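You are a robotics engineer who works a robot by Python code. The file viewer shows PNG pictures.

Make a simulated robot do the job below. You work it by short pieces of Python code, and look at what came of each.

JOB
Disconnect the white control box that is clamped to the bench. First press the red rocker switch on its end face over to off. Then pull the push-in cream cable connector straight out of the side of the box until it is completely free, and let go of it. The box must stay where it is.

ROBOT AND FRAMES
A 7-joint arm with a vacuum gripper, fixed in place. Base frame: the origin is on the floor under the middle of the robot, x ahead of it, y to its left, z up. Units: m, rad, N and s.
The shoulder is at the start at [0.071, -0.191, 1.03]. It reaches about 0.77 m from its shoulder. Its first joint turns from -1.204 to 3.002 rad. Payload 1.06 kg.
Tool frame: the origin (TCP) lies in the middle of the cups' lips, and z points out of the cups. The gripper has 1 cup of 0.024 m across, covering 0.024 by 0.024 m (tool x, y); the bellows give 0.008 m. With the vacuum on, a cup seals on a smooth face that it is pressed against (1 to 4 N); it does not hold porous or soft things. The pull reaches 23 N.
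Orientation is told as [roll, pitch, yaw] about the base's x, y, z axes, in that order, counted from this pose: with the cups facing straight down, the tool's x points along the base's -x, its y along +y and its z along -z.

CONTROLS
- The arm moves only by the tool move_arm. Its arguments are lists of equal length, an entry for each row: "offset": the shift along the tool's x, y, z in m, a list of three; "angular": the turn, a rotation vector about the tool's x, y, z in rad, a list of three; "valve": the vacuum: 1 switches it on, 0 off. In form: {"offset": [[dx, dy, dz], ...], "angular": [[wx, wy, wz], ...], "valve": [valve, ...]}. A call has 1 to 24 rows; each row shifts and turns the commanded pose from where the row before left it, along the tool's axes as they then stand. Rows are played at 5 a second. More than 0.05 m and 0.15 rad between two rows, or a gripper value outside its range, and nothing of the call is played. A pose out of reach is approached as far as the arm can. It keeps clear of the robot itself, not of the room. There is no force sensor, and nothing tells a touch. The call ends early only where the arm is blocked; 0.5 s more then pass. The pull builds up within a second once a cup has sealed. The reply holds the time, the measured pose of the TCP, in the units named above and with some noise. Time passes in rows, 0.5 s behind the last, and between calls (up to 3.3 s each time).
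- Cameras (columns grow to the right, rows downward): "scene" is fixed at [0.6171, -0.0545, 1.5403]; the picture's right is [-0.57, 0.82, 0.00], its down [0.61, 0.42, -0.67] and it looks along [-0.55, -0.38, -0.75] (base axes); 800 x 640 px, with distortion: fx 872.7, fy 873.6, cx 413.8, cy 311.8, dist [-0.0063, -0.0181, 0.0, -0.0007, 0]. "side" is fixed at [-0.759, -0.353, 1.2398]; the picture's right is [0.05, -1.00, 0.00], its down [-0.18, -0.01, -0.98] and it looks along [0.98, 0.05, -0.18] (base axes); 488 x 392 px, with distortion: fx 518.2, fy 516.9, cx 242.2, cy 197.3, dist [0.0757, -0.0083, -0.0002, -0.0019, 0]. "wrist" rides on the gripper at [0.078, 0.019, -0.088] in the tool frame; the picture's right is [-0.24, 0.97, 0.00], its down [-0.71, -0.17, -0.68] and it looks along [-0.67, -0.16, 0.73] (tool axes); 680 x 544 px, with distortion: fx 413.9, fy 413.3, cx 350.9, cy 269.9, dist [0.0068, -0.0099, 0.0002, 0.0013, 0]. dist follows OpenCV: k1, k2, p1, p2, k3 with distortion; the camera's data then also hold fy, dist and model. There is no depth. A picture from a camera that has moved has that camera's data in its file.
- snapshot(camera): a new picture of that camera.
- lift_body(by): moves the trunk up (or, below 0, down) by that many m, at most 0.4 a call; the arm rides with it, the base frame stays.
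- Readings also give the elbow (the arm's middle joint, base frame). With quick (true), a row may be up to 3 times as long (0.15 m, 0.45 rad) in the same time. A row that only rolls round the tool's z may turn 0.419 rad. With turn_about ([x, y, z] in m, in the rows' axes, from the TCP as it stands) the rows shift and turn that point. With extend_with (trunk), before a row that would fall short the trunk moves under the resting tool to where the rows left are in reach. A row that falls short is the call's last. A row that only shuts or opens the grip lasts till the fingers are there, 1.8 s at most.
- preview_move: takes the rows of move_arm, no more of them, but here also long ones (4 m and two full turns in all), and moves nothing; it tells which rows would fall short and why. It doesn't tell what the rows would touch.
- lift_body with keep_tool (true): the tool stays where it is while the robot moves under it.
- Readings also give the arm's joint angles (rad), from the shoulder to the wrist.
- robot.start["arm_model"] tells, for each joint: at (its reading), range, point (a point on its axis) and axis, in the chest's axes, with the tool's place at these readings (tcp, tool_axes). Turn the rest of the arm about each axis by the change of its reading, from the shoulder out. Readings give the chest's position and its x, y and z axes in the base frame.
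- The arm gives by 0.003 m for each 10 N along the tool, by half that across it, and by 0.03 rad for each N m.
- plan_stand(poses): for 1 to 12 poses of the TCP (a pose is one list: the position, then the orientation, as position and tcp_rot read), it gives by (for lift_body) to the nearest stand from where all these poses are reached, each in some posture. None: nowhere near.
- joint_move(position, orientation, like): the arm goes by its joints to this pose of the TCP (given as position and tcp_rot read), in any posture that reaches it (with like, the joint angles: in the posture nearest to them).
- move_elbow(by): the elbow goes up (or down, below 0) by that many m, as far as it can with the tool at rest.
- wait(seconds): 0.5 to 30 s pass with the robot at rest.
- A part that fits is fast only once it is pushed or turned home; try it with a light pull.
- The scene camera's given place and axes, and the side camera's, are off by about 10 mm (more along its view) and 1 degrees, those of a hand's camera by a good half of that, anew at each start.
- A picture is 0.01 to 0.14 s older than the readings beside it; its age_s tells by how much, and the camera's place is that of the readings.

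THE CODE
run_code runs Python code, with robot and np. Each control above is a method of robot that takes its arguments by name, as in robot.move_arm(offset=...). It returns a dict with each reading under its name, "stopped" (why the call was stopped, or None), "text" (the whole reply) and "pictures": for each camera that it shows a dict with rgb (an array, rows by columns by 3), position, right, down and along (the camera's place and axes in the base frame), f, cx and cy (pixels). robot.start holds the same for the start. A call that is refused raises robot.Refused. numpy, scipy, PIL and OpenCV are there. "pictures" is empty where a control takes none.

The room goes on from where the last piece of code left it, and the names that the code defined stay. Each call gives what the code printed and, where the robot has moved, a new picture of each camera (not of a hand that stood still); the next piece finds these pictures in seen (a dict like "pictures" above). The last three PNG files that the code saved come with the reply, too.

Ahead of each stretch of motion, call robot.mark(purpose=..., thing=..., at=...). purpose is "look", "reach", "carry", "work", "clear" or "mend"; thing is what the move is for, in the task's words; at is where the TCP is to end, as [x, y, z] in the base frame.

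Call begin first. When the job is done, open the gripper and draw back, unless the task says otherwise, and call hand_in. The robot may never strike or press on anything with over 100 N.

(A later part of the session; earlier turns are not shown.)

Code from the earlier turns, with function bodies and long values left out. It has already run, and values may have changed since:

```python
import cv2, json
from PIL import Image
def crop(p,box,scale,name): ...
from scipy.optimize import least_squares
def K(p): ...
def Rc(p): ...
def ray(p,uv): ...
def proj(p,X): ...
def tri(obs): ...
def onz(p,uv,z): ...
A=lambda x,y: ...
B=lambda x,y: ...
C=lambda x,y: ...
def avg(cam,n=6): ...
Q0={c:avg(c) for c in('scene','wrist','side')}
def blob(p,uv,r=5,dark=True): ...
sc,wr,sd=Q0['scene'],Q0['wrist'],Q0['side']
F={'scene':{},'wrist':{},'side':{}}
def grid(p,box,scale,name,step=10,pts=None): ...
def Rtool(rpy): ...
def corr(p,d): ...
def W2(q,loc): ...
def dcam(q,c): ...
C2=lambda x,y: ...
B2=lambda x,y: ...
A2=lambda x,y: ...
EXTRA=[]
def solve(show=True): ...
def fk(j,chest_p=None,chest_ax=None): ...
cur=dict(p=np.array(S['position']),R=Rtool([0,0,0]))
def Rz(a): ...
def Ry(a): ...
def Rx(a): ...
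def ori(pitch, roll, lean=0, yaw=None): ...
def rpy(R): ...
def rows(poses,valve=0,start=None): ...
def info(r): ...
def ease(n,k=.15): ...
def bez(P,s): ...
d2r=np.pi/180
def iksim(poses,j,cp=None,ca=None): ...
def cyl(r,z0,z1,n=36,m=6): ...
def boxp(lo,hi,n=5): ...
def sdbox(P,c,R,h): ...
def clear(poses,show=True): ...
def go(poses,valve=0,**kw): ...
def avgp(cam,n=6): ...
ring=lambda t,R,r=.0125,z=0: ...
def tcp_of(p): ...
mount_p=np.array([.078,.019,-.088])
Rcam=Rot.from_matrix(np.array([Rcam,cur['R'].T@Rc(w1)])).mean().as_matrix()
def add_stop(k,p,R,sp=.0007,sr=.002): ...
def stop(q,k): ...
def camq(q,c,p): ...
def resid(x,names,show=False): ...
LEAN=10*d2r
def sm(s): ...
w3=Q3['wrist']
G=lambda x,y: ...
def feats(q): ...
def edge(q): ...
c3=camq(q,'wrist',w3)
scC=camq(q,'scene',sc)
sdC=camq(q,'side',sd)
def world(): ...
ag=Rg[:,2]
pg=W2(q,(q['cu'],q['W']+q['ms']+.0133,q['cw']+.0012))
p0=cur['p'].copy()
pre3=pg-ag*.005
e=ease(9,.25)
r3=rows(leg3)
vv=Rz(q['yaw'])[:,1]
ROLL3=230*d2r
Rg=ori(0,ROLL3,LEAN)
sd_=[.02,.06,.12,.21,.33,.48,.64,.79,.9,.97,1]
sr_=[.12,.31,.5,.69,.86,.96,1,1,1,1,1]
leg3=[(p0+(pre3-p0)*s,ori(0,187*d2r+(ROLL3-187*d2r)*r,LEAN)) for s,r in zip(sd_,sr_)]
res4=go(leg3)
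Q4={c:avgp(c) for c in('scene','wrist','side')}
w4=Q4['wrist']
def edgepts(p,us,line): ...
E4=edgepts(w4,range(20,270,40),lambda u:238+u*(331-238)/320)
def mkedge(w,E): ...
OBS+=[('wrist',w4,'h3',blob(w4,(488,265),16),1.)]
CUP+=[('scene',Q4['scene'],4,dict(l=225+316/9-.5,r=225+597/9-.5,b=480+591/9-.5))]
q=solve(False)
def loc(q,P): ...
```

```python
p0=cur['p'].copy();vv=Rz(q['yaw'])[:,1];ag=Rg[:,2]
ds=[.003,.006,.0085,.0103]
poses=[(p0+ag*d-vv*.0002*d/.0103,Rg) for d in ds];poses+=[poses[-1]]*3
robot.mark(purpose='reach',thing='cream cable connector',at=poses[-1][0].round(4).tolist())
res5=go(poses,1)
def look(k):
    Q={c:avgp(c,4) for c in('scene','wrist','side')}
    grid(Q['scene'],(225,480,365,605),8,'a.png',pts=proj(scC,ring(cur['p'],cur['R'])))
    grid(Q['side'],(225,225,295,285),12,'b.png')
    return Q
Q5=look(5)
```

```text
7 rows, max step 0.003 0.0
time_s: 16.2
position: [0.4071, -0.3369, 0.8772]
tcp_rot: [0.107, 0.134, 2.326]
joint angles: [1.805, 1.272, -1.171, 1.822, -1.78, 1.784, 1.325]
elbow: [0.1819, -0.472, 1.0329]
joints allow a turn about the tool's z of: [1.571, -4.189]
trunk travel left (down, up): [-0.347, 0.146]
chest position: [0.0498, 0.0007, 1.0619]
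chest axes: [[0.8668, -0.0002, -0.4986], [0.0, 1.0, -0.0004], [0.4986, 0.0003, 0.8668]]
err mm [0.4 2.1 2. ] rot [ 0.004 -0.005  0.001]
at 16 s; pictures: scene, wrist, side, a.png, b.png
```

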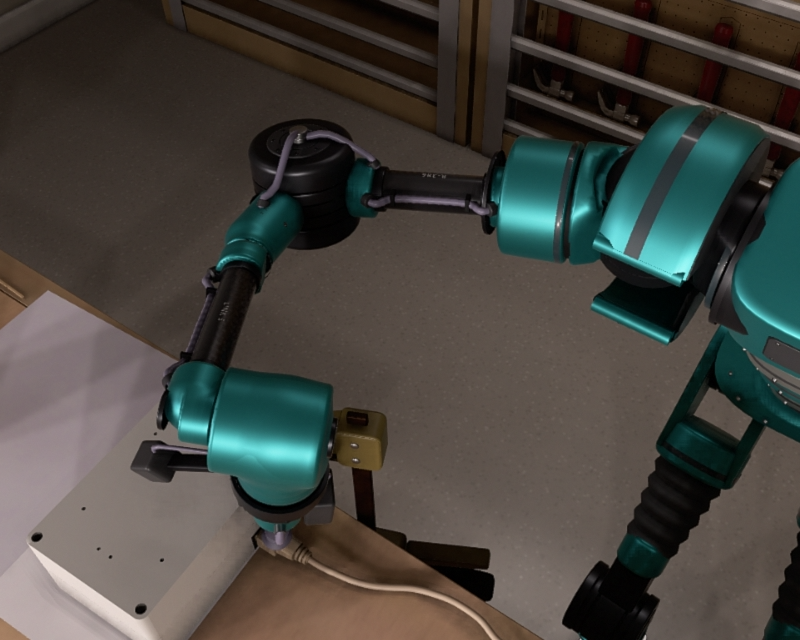

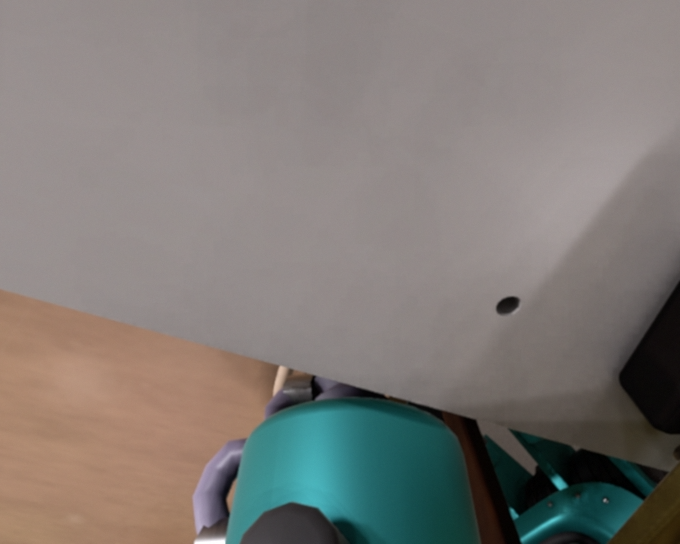

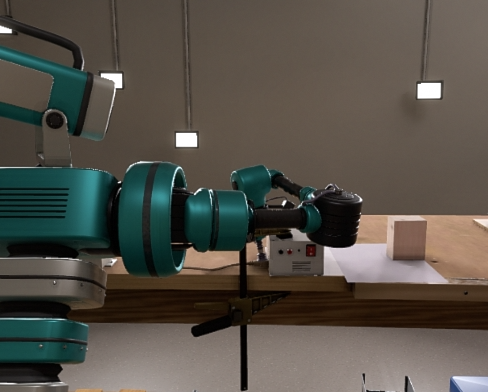

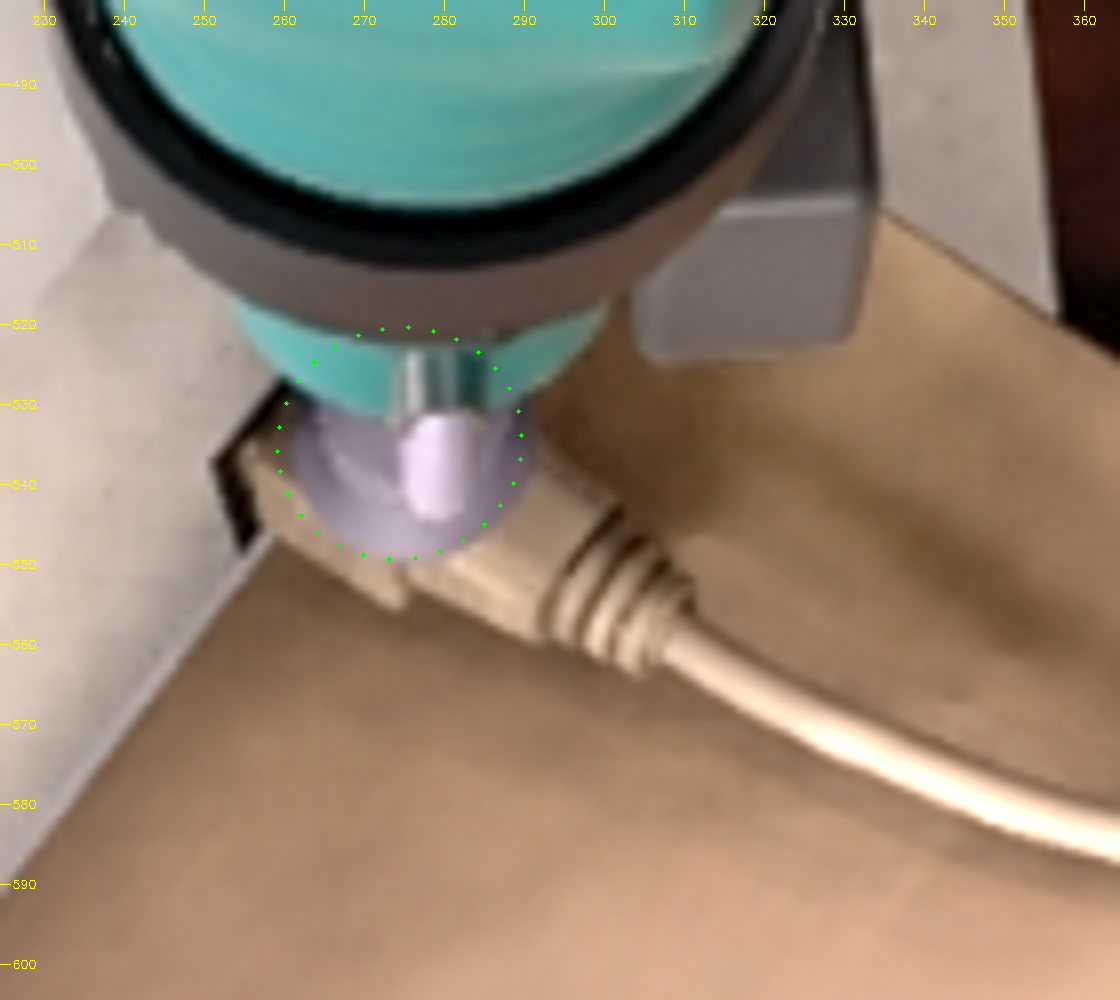

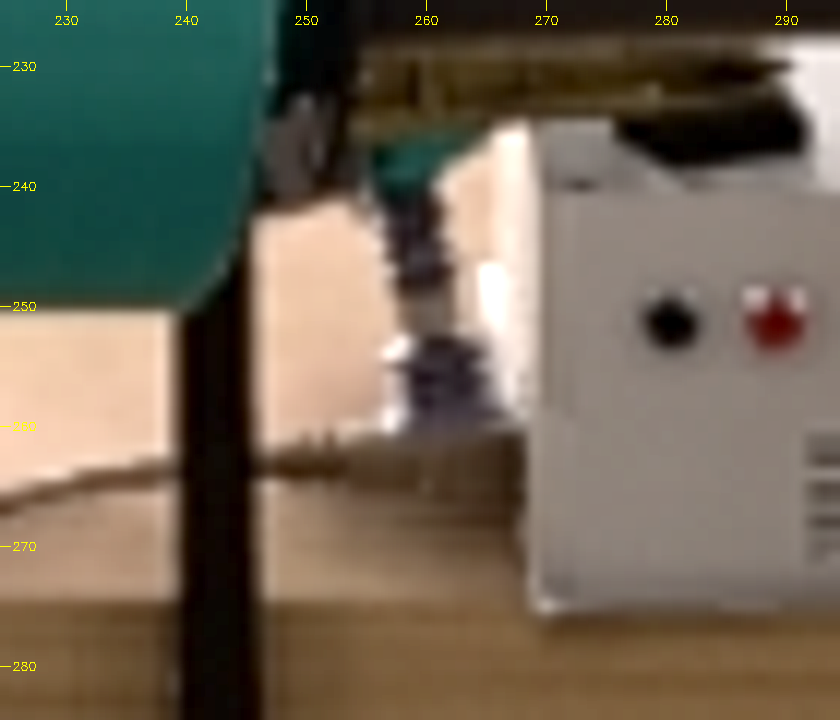

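```python
def rel_pose(w,line,h3guess,R=None):
    R=cur['R'] if R is None else R
    E=edgepts(w,range(20,230,35),line);h=blob(w,h3guess,18)
    def fr(d):
        p=dict(w);p['position']=cur['p']+d+R@mount_p;p['right'],p['down'],p['along']=(R@Rcam).T;c=corr(p,dcam(q,'wrist'))
        a,b=W2(q,(0,q['W']+q['ms'],0)),W2(q,(.1,q['W']+q['ms'],0));n=np.cross(a-c['position'],b-c['position']);n/=np.linalg.norm(n)
        return np.r_[[ray(c,e)[1]@n*414 for e in E],2*(proj(c,W2(q,feats(q)['h3']))[0]-h)]
    s=least_squares(fr,np.zeros(3),x_scale=.001);return s.x,s.fun
d,fu=rel_pose(Q5['wrist'],lambda u:290+u*(365-290)/280,(508,305),Rtool(res5['tcp_rot']));print(d*1000,fu.round(1),loc(q,cur['p']+d))
d,fu=rel_pose(Q5['wrist'],lambda u:290+u*(365-290)/280,(508,305));print(d*1000,fu.round(1),loc(q,cur['p']+d))
print('fk',(fk(res5['joint angles'],res5['chest position'],res5['chest axes'])[0]-cur['p'])*1000,(fk(res4['joint angles'],res4['chest position'],res4['chest axes'])[0]-pre3)*1000)
grid(Q5['wrist'],(240,330,500,470),4.5,'c.png')
a=np.concatenate([np.array(Image.fromarray(Qx['side']['rgb']).crop((240,228,275,275)).resize((35*14,47*14),Image.BICUBIC)) for Qx in(Q4,Q5)],1)
Image.fromarray((255*(a/255.)**.6).astype(np.uint8)).save('b.png')
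```

```text
[-0.09    2.0848  1.7126] [ 0.   0.   0.   0.  -0.  -0.1  0.  -0. ] [ 0.0685 14.1748 -2.3438]
[0.2023 1.5936 2.1995] [ 0.3  0.2  0.1 -0.  -0.2 -0.4  0.  -0. ] [ 0.336  13.6696 -1.8569]
fk [-0.4373  2.4443  3.2349] [-0.9994  1.5496  0.5028]
at 16 s; pictures: c.png, b.png
```

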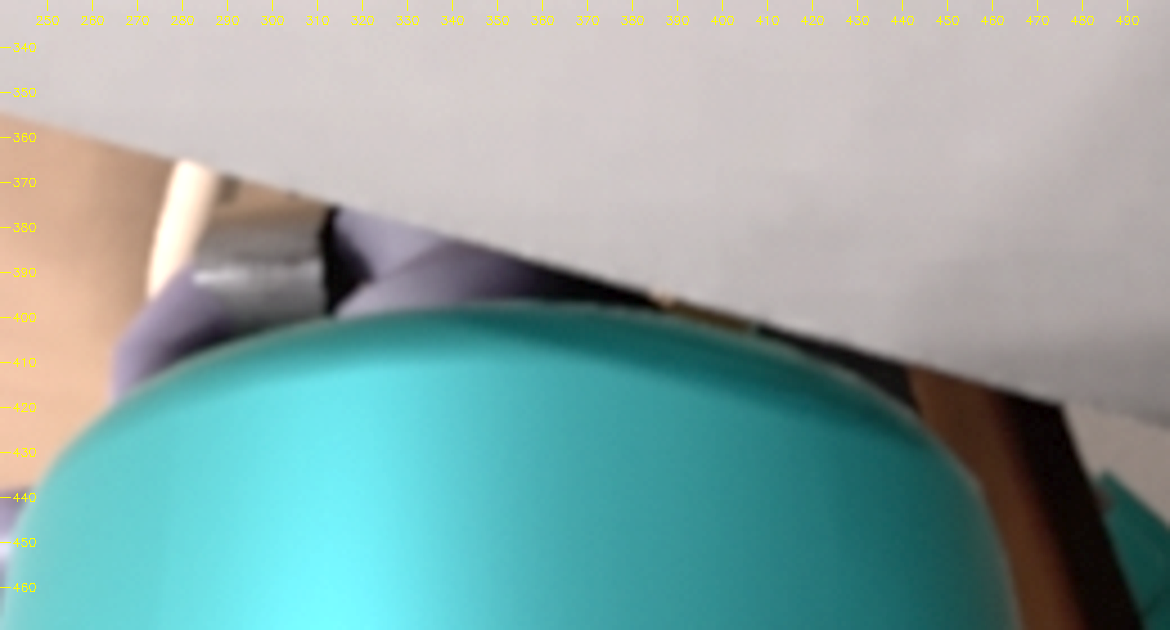

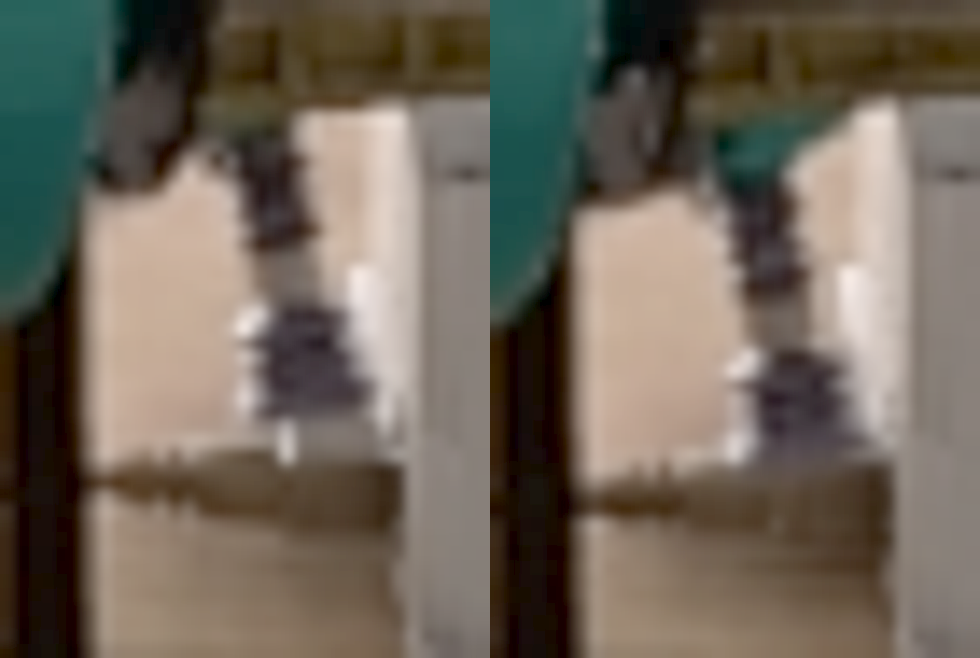

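```python
p0=cur['p'].copy();zz=np.array([0,0,1.])
poses=[(p0+vv*a+zz*b,Rg) for a,b in[(.0015,0),(.003,.0003),(.005,.0008),(.007,.0012),(.009,.0015)]]
robot.mark(purpose='work',thing='cream cable connector',at=poses[-1][0].round(4).tolist())
res6=go(poses,1)
Q6=look(6)
```

```text
5 rows, max step 0.0021 0.0
time_s: 17.5
position: [0.4062, -0.3337, 0.8767]
tcp_rot: [0.116, 0.139, 2.327]
joint angles: [1.803, 1.262, -1.171, 1.829, -1.787, 1.794, 1.342]
elbow: [0.1829, -0.4717, 1.0281]
joints allow a turn about the tool's z of: [1.571, -4.363]
trunk travel left (down, up): [-0.347, 0.146]
chest position: [0.0498, -0.0014, 1.0624]
chest axes: [[0.8667, 0.0006, -0.4988], [0.0, 1.0, 0.0012], [0.4988, -0.0011, 0.8667]]
err mm [-0.  -3.7 -0. ] rot [-0.006 -0.002  0.001]
at 18 s; pictures: scene, wrist, side, a.png, b.png
```

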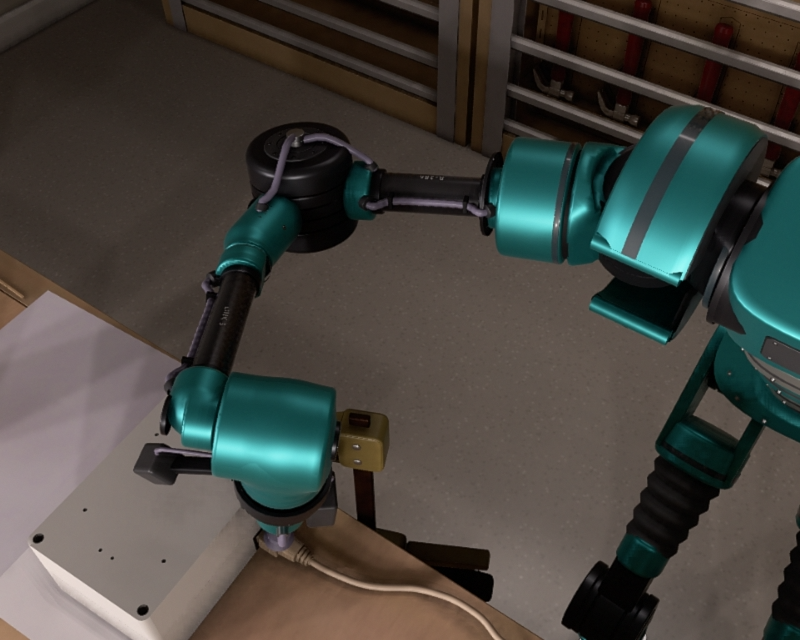

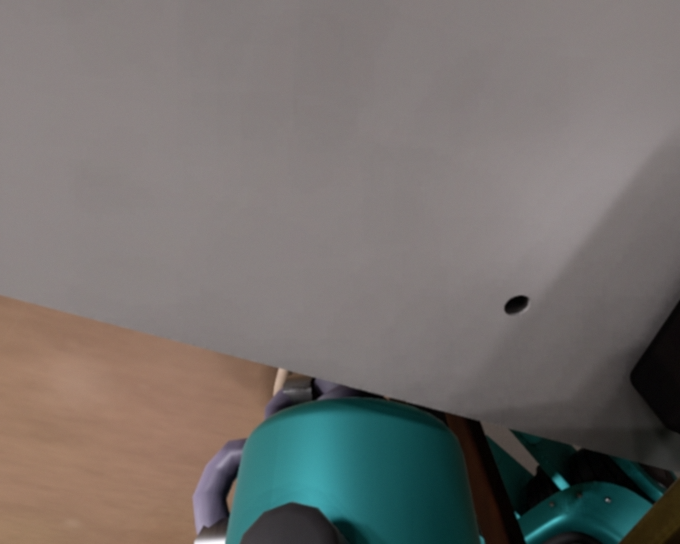

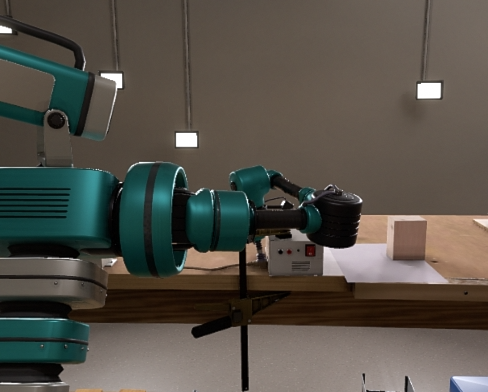

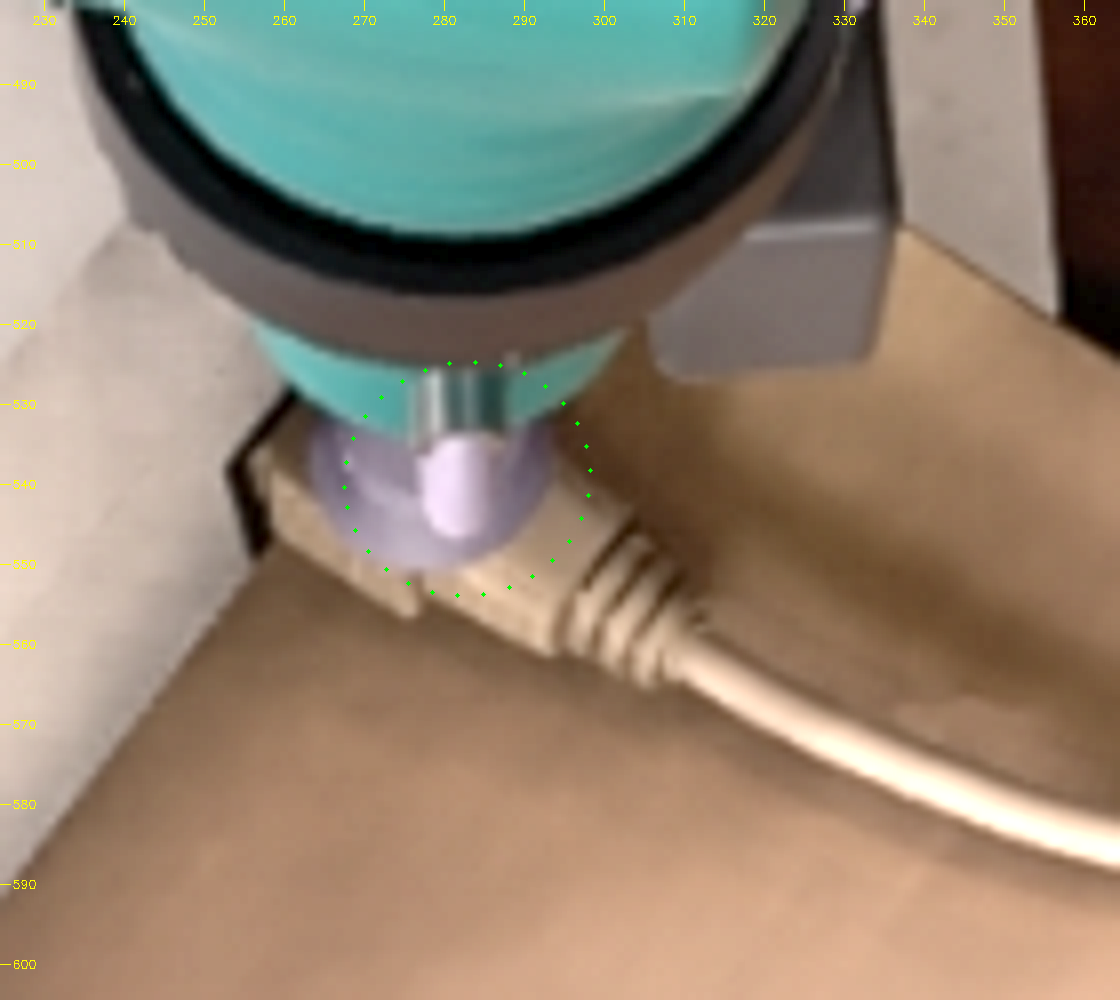

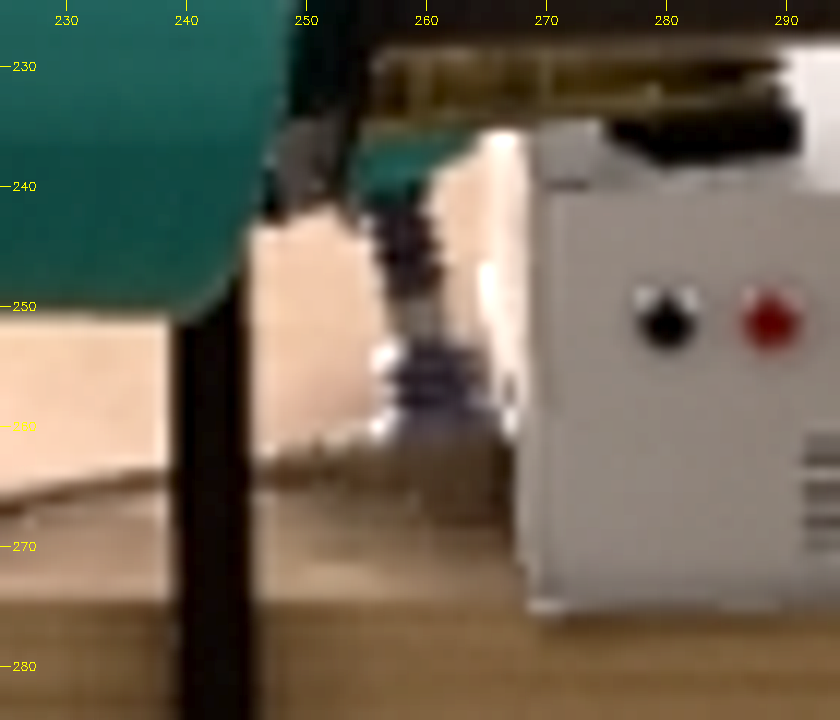

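```python
def boxshift(p):
    out={}
    for n,r in[('FR',7),('FL',7),('h2',3),('h4',3),('h5',3),('h6',3),('NR',6),('h1',3),('h3',3)]:
        try:
            uv=blob(p,F['scene'][n]+[1,.5],r+1);out[n]=((onz(scC,uv,q['bz'])-onz(scC,F['scene'][n],q['bz']))*1000)[:2].round(2).tolist()
        except Exception as e: pass
    return out
for Qx in(Q4,Q5,Q6): print(boxshift(Qx['scene']))
for Qx in(Q0,Q4,Q5,Q6): print(blob(Qx['side'],(280.3,251.5),4),blob(Qx['side'],(288.8,251.5),4))
print('fk',(fk(res6['joint angles'],res6['chest position'],res6['chest axes'])[0]-cur['p'])*1000,(tcp_of(Q6['wrist'])[0]-cur['p'])*1000)
d,fu=rel_pose(Q6['wrist'],lambda u:296+u*(369-296)/280,(516,305),Rtool(res6['tcp_rot']));print(d*1000,fu.round(1),loc(q,cur['p']+d))
def strip(Qs,cam,box,s,name,g=.6):
    a=np.concatenate([np.array(Image.fromarray(Qx[cam]['rgb']).crop(box).resize(((box[2]-box[0])*s,(box[3]-box[1])*s),Image.BICUBIC)) for Qx in Qs],1)
    Image.fromarray((255*(a/255.)**g).astype(np.uint8)).save(name)
strip((Q4,Q5,Q6),'side',(240,240,275,280),14,'a.png')
strip((Q4,Q5,Q6),'scene',(245,520,320,575),7,'b.png')
strip((Q0,Q6),'scene',(0,400,400,640),2,'c.png',.8)
```

```text
{'FR': [-0.0, 0.02], 'FL': [0.03, 0.04], 'h2': [0.06, -0.01], 'h4': [0.02, 0.01], 'h5': [0.08, 0.05], 'h6': [0.1, 0.04], 'NR': [-7.51, -9.46], 'h1': [2.08, 3.24], 'h3': [-0.67, 2.37]}
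{'FR': [0.0, 0.03], 'FL': [0.03, 0.04], 'h2': [0.06, -0.01], 'h4': [0.0, 0.0], 'h5': [0.13, 0.02], 'h6': [0.15, 0.03], 'NR': [-9.4, -5.11], 'h1': [0.01, -0.07], 'h3': [0.08, 3.57]}
{'FR': [0.11, 1.72], 'FL': [-0.23, 1.86], 'h2': [0.3, 1.65], 'h4': [-0.3, 1.61], 'h5': [0.12, 1.97], 'h6': [0.06, 1.93], 'NR': [-7.21, 0.63], 'h1': [-3.12, 2.1], 'h3': [1.04, 7.56]}
[280.4134 251.6352] [289.1631 251.6956]
[280.4003 251.6093] [289.1739 251.7197]
[280.4491 251.6026] [289.1705 251.7047]
[280.1072 251.664 ] [288.7973 251.5644]
fk [-0.7136 -5.1298  0.5523] [-1.0527 -4.9317 -1.7594]
[-0.3173 -6.2859 -1.615 ] [-0.3 -0.2  0.   0.   0.1  0.2  0.  -0. ] [-0.5756 14.8259 -4.1714]
at 18 s; pictures: a.png, b.png, c.png
```

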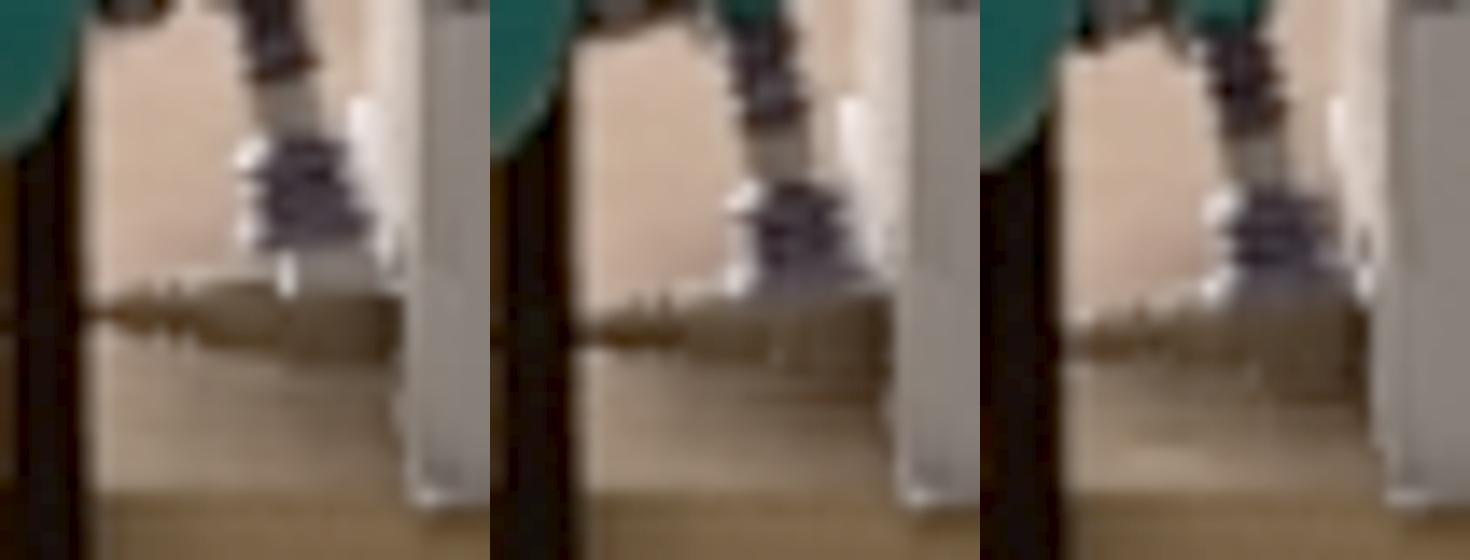

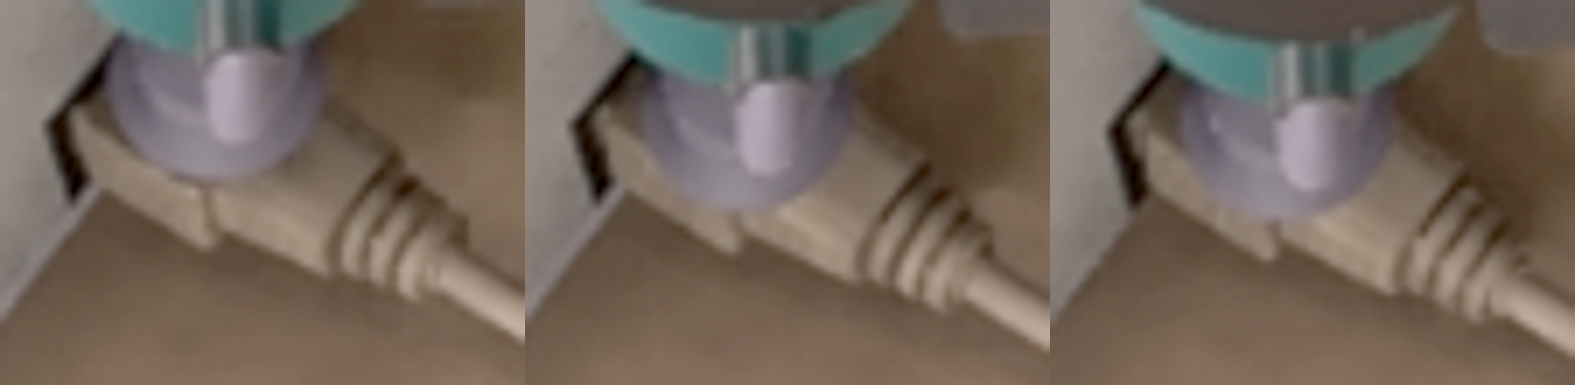

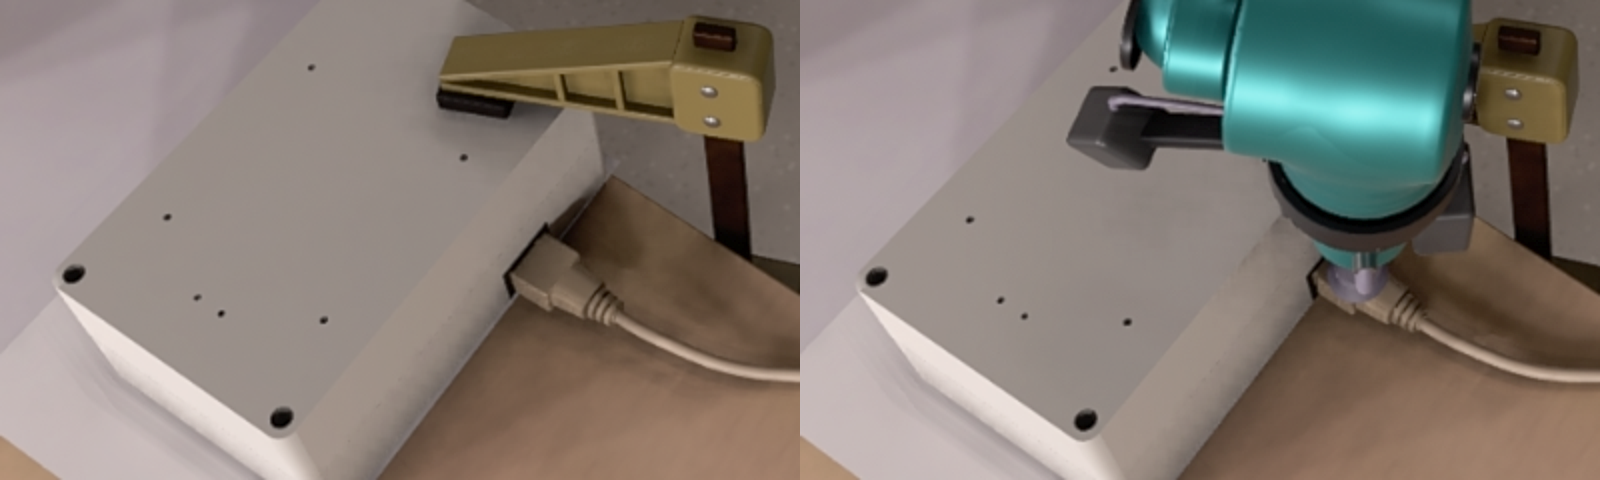

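```python
uu=Rz(q['yaw'])[:,0];org=W2(q,(q['cu'],q['W']+q['ms'],q['cw']))
def P(v,z,lean,u=0): return (org+uu*u/1000+vv*v/1000+zz*z/1000,ori(0,ROLL3,lean*d2r))
print(loc(q,cur['p']))
poses=[P(20,-1.6,9.6),P(19,-.4,9),P(18.6,.7,8.4),P(18.6,1.5,8)]
robot.mark(purpose='work',thing='cream cable connector',at=poses[-1][0].round(4).tolist())
res7=go(poses,1)
def status(res,Qp,Q):
    print('box',{k:v for k,v in boxshift(Q['scene']).items() if k in('FR','FL','h2','h4')},blob(Q['side'],(280.3,251.5),4),blob(Q['side'],(288.8,251.5),4))
    print('cmd',loc(q,cur['p']).round(1),'read',loc(q,np.array(res['position'])).round(1),'fk',loc(q,fk(res['joint angles'],res['chest position'],res['chest axes'])[0]).round(1),'cam',loc(q,tcp_of(Q['wrist'])[0]).round(1))
    strip((Q4,Qp,Q),'side',(228,240,275,280),10,'a.png');strip((Q4,Qp,Q),'scene',(245,515,345,590),5,'b.png')
Q7={c:avgp(c,4) for c in('scene','wrist','side')};status(res7,Q6,Q7)
```

```text
[ 0.0546 21.0881 -2.5564]
4 rows, max step 0.0016 0.01
time_s: 18.5
position: [0.4055, -0.3349, 0.8765]
tcp_rot: [0.094, 0.111, 2.321]
joint angles: [1.798, 1.274, -1.164, 1.82, -1.758, 1.777, 1.33]
elbow: [0.1767, -0.4716, 1.0271]
joints allow a turn about the tool's z of: [1.571, -4.189]
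trunk travel left (down, up): [-0.347, 0.146]
chest position: [0.0502, -0.0009, 1.0624]
chest axes: [[0.8665, 0.0004, -0.4992], [0.0, 1.0, 0.0007], [0.4992, -0.0006, 0.8665]]
err mm [-0.8 -2.4 -4.3] rot [-0.006 -0.    -0.003]
box {'FR': [0.44, 2.64], 'FL': [-0.38, 2.59], 'h2': [0.61, 2.23], 'h4': [-0.25, 2.06]} [280.2408 251.6835] [288.8069 251.5785]
cmd [-0.  18.6  1.5] read [-0.9 16.2 -2.8] fk [-1.1 16.3 -0.6] cam [-0.5 16.6 -2.6]
at 18 s; pictures: scene, wrist, side, a.png, b.png
```

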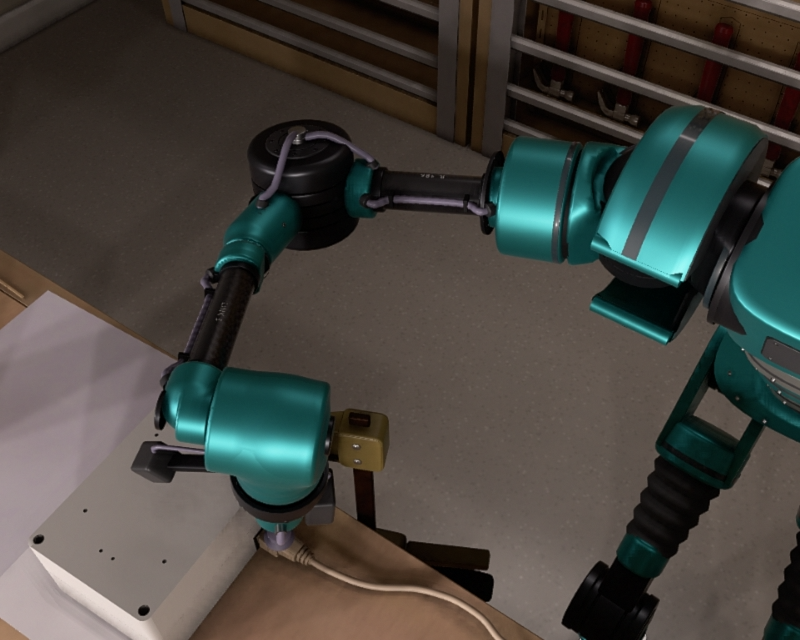

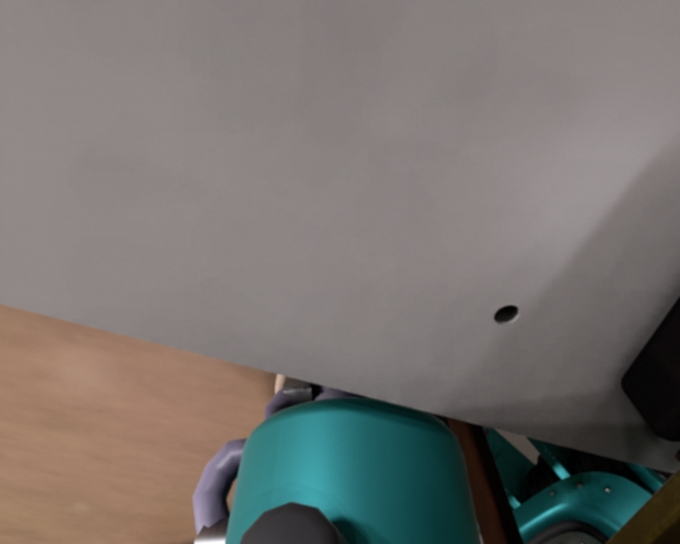

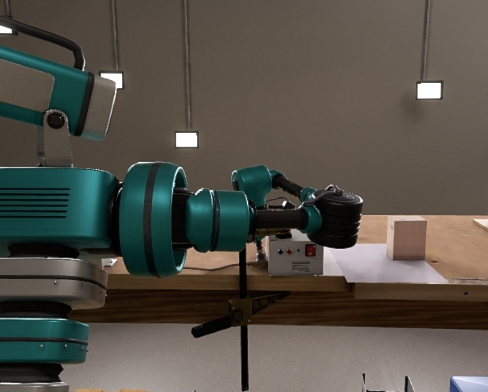

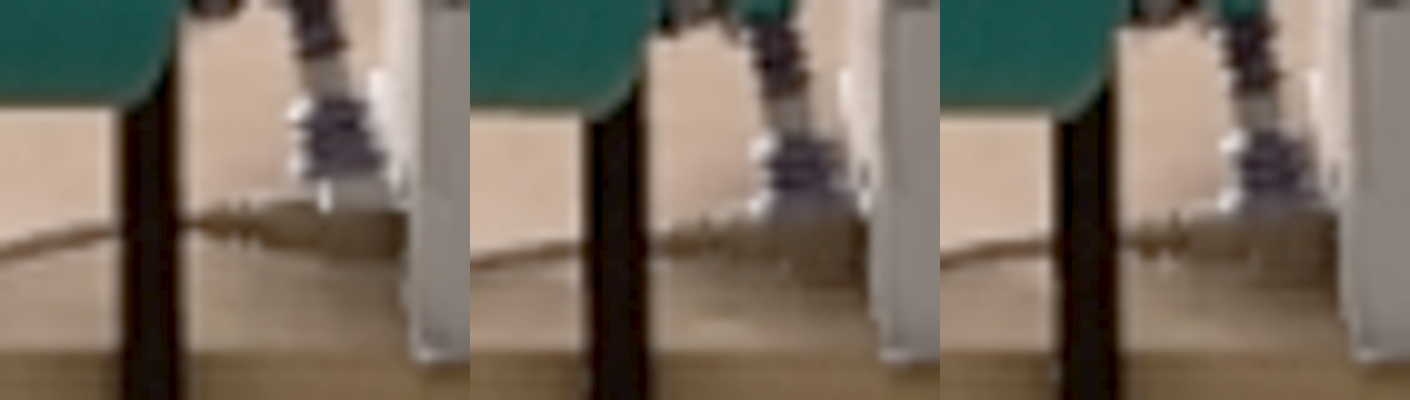

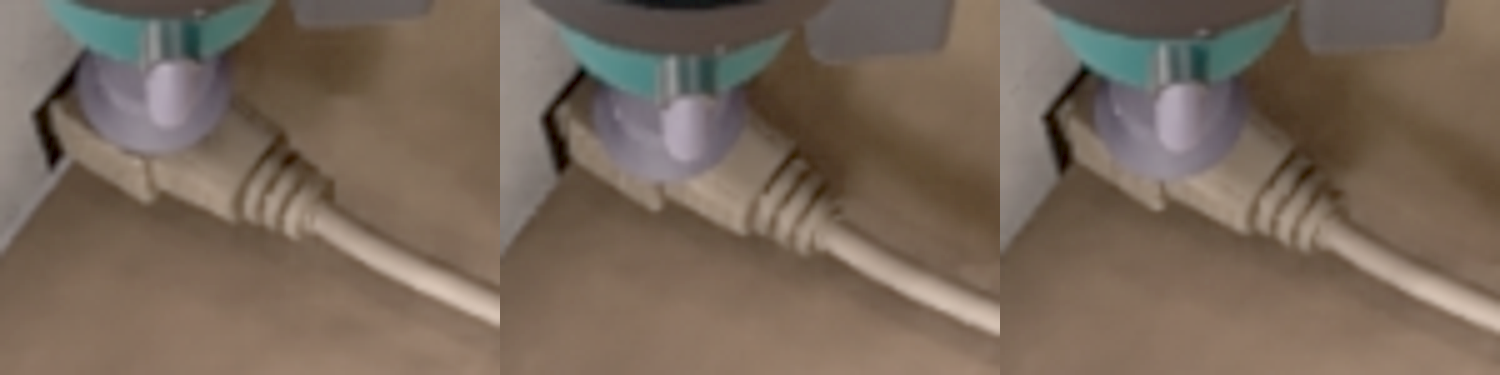

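```python
def track(a,b,box,mask=None):
    A_=cv2.GaussianBlur(a['rgb'].astype(np.float32).mean(2),(0,0),.7);B_=cv2.GaussianBlur(b['rgb'].astype(np.float32).mean(2),(0,0),.7)
    yy,xx=np.mgrid[box[1]:box[3],box[0]:box[2]].astype(np.float32);T=A_[box[1]:box[3],box[0]:box[2]];T=(T-T.mean())/T.std()
    from scipy.ndimage import map_coordinates as mc
    def fr(d):
        W=mc(B_,[yy+d[1],xx+d[0]],order=3);return ((W-W.mean())/W.std()-T).ravel()
    best=min(((np.sum(fr((dx,dy))**2),dx,dy) for dx in range(-3,6) for dy in range(-2,6)))
    s=least_squares(fr,np.array(best[1:],float)+.01,diff_step=None,x_scale=1);return s.x.round(2),round(float(np.sqrt(np.mean(s.fun**2))),2)
for nm,Qx in(('5',Q5),('6',Q6),('7',Q7)):
    print(nm,'ribs sc',track(Q4['scene'],Qx['scene'],(290,545,310,564)),'blk corner',track(Q4['scene'],Qx['scene'],(266,550,279,559)),'bezel',track(Q4['scene'],Qx['scene'],(247,535,255,552)),'ribs side',track(Q4['side'],Qx['side'],(247,257,256,267)))
for r in(res4,res5,res6,res7):
    Rf=fk(r['joint angles'],r['chest position'],r['chest axes'])[1];U,_,Vt=np.linalg.svd(Rf);Rf=U@Vt
    ln=lambda R:np.degrees(np.arctan2(-(R[:,2]@vv),-R[2,2]))
    print('lean fk',ln(Rf).round(2),'read',ln(Rtool(r['tcp_rot'])).round(2))
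print([ln(tcp_of(Qx['wrist'])[1]).round(2) for Qx in(Q4,Q5,Q6,Q7)])
Q7b={c:avgp(c,16) for c in('scene','side')}
grid(Q7b['scene'],(243,515,323,575),14,'a.png');grid(Q7b['side'],(243,232,275,278),24,'b.png');grid(Q7['wrist'],(240,330,500,470),4.5,'c.png')
```

```text
5 ribs sc (array([0.79, 1.41]), 0.27) blk corner (array([-0.03,  0.55]), 0.08) bezel (array([ 0.  , -0.07]), 0.05) ribs side (array([-0.03,  1.31]), 0.13)
6 ribs sc (array([2.75, 3.04]), 0.44) blk corner (array([1.66, 1.6 ]), 0.15) bezel (array([1.5 , 0.52]), 0.16) ribs side (array([-0.42,  2.09]), 0.26)
7 ribs sc (array([3.03, 2.67]), 0.36) blk corner (array([2.15, 1.54]), 0.12) bezel (array([1.89, 0.37]), 0.18) ribs side (array([-0.4 ,  1.64]), 0.23)
lean fk 9.85 read 9.97
lean fk 9.86 read 9.81
lean fk 10.24 read 10.36
lean fk 8.42 read 8.33
[np.float64(9.84), np.float64(9.9), np.float64(10.25), np.float64(8.38)]
at 18 s; pictures: a.png, b.png, c.png
```

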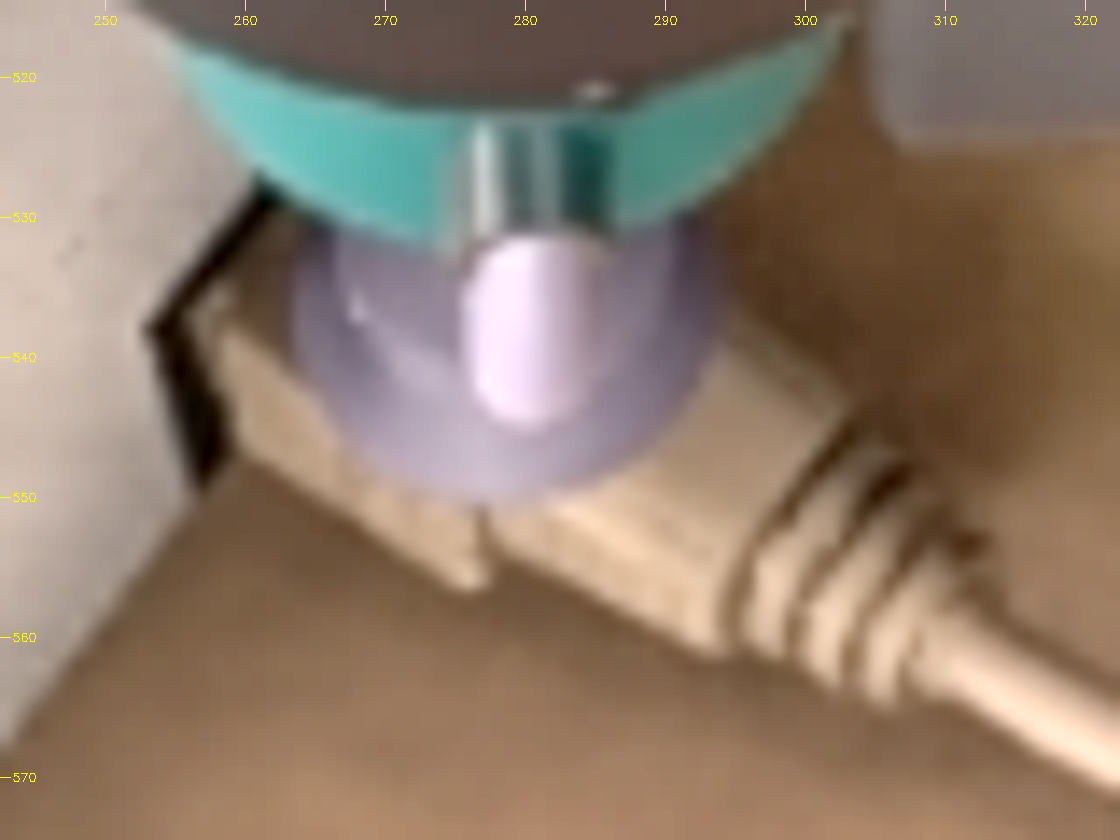

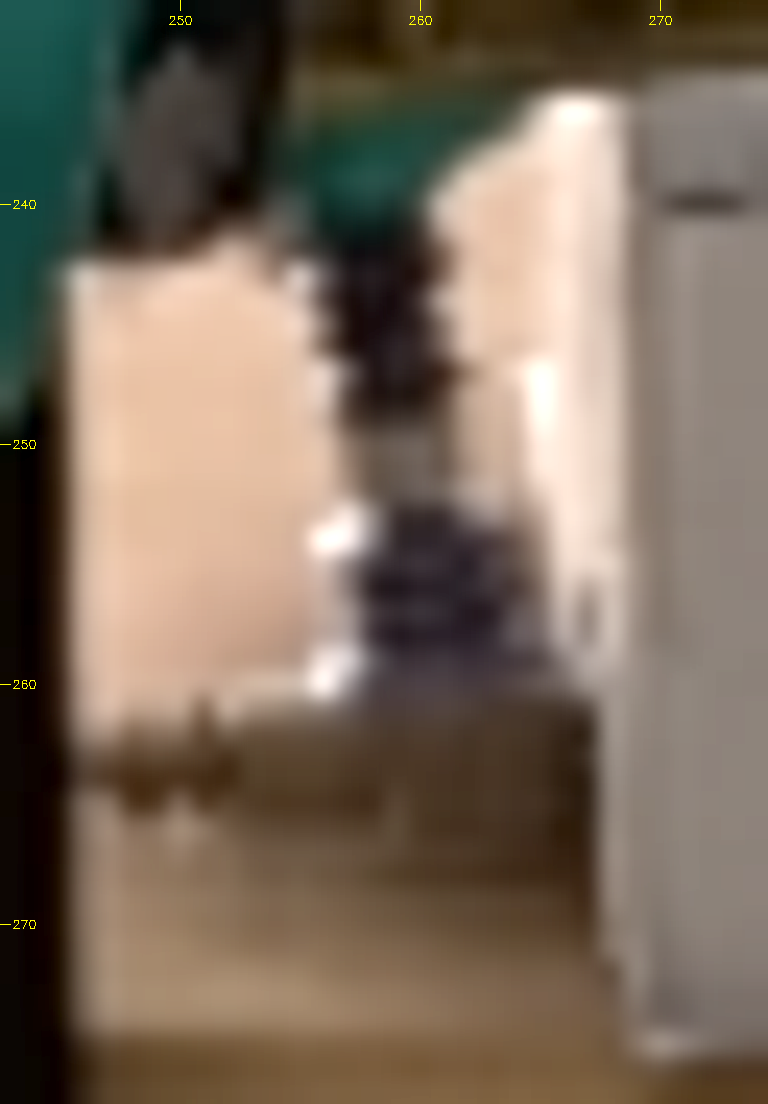

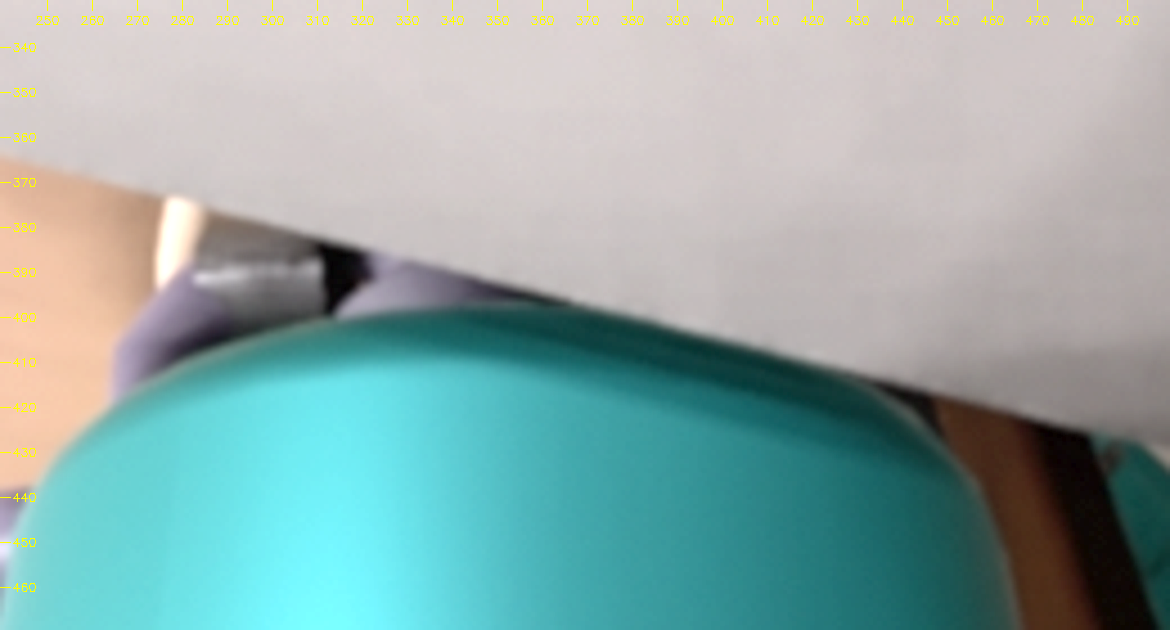

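```python
poses=[P(17.3,1.5,7.9),P(16,1.5,7.7),P(15.2,1.5,7.5)]
robot.mark(purpose='mend',thing='cream cable connector',at=poses[-1][0].round(4).tolist())
res8=go(poses,1)
def status2(res,Qp):
    Q={c:avgp(c,6) for c in('scene','wrist','side')};status(res,Qp,Q)
    print('ribs sc',track(Q4['scene'],Q['scene'],(290,545,310,564)),'blk corner',track(Q4['scene'],Q['scene'],(266,550,279,559)),'bezel',track(Q4['scene'],Q['scene'],(247,535,255,552)),'ribs side',track(Q4['side'],Q['side'],(247,257,256,267)))
    print('lean',ln(tcp_of(Q['wrist'])[1]).round(2),ln(Rtool(res['tcp_rot'])).round(2),'cmd',ln(cur['R']).round(2))
    grid(Q['scene'],(243,515,333,580),12,'c.png')
    return Q
Q8=status2(res8,Q7)
```

```text
3 rows, max step 0.0013 0.003
time_s: 19.1
position: [0.4061, -0.3339, 0.8782]
tcp_rot: [0.085, 0.103, 2.32]
joint angles: [1.794, 1.279, -1.159, 1.815, -1.745, 1.768, 1.321]
elbow: [0.18, -0.472, 1.0299]
joints allow a turn about the tool's z of: [1.571, -4.189]
trunk travel left (down, up): [-0.347, 0.146]
chest position: [0.0513, 0.0008, 1.0621]
chest axes: [[0.8666, 0.0001, -0.499], [0.0, 1.0, 0.0002], [0.499, -0.0002, 0.8666]]
err mm [-0.4  2.  -2.6] rot [-0.002 -0.002 -0.003]
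box {'FR': [0.55, 2.38], 'FL': [-0.33, 2.4], 'h2': [0.69, 2.07], 'h4': [-0.3, 1.93]} [280.2868 251.6433] [289.0138 251.4949]
cmd [ 0.  15.2  1.5] read [-0.3 17.2 -1.1] fk [ 0.3 17.8 -0.1] cam [ 0.3 16.4 -1.4]
ribs sc (array([2.83, 2.11]), 0.25) blk corner (array([2.33, 1.45]), 0.11) bezel (array([1.64, 0.3 ]), 0.16) ribs side (array([-0.3 ,  1.15]), 0.17)
lean 7.61 7.65 cmd 7.5
at 19 s; pictures: scene, wrist, side, a.png, b.png, c.png
```

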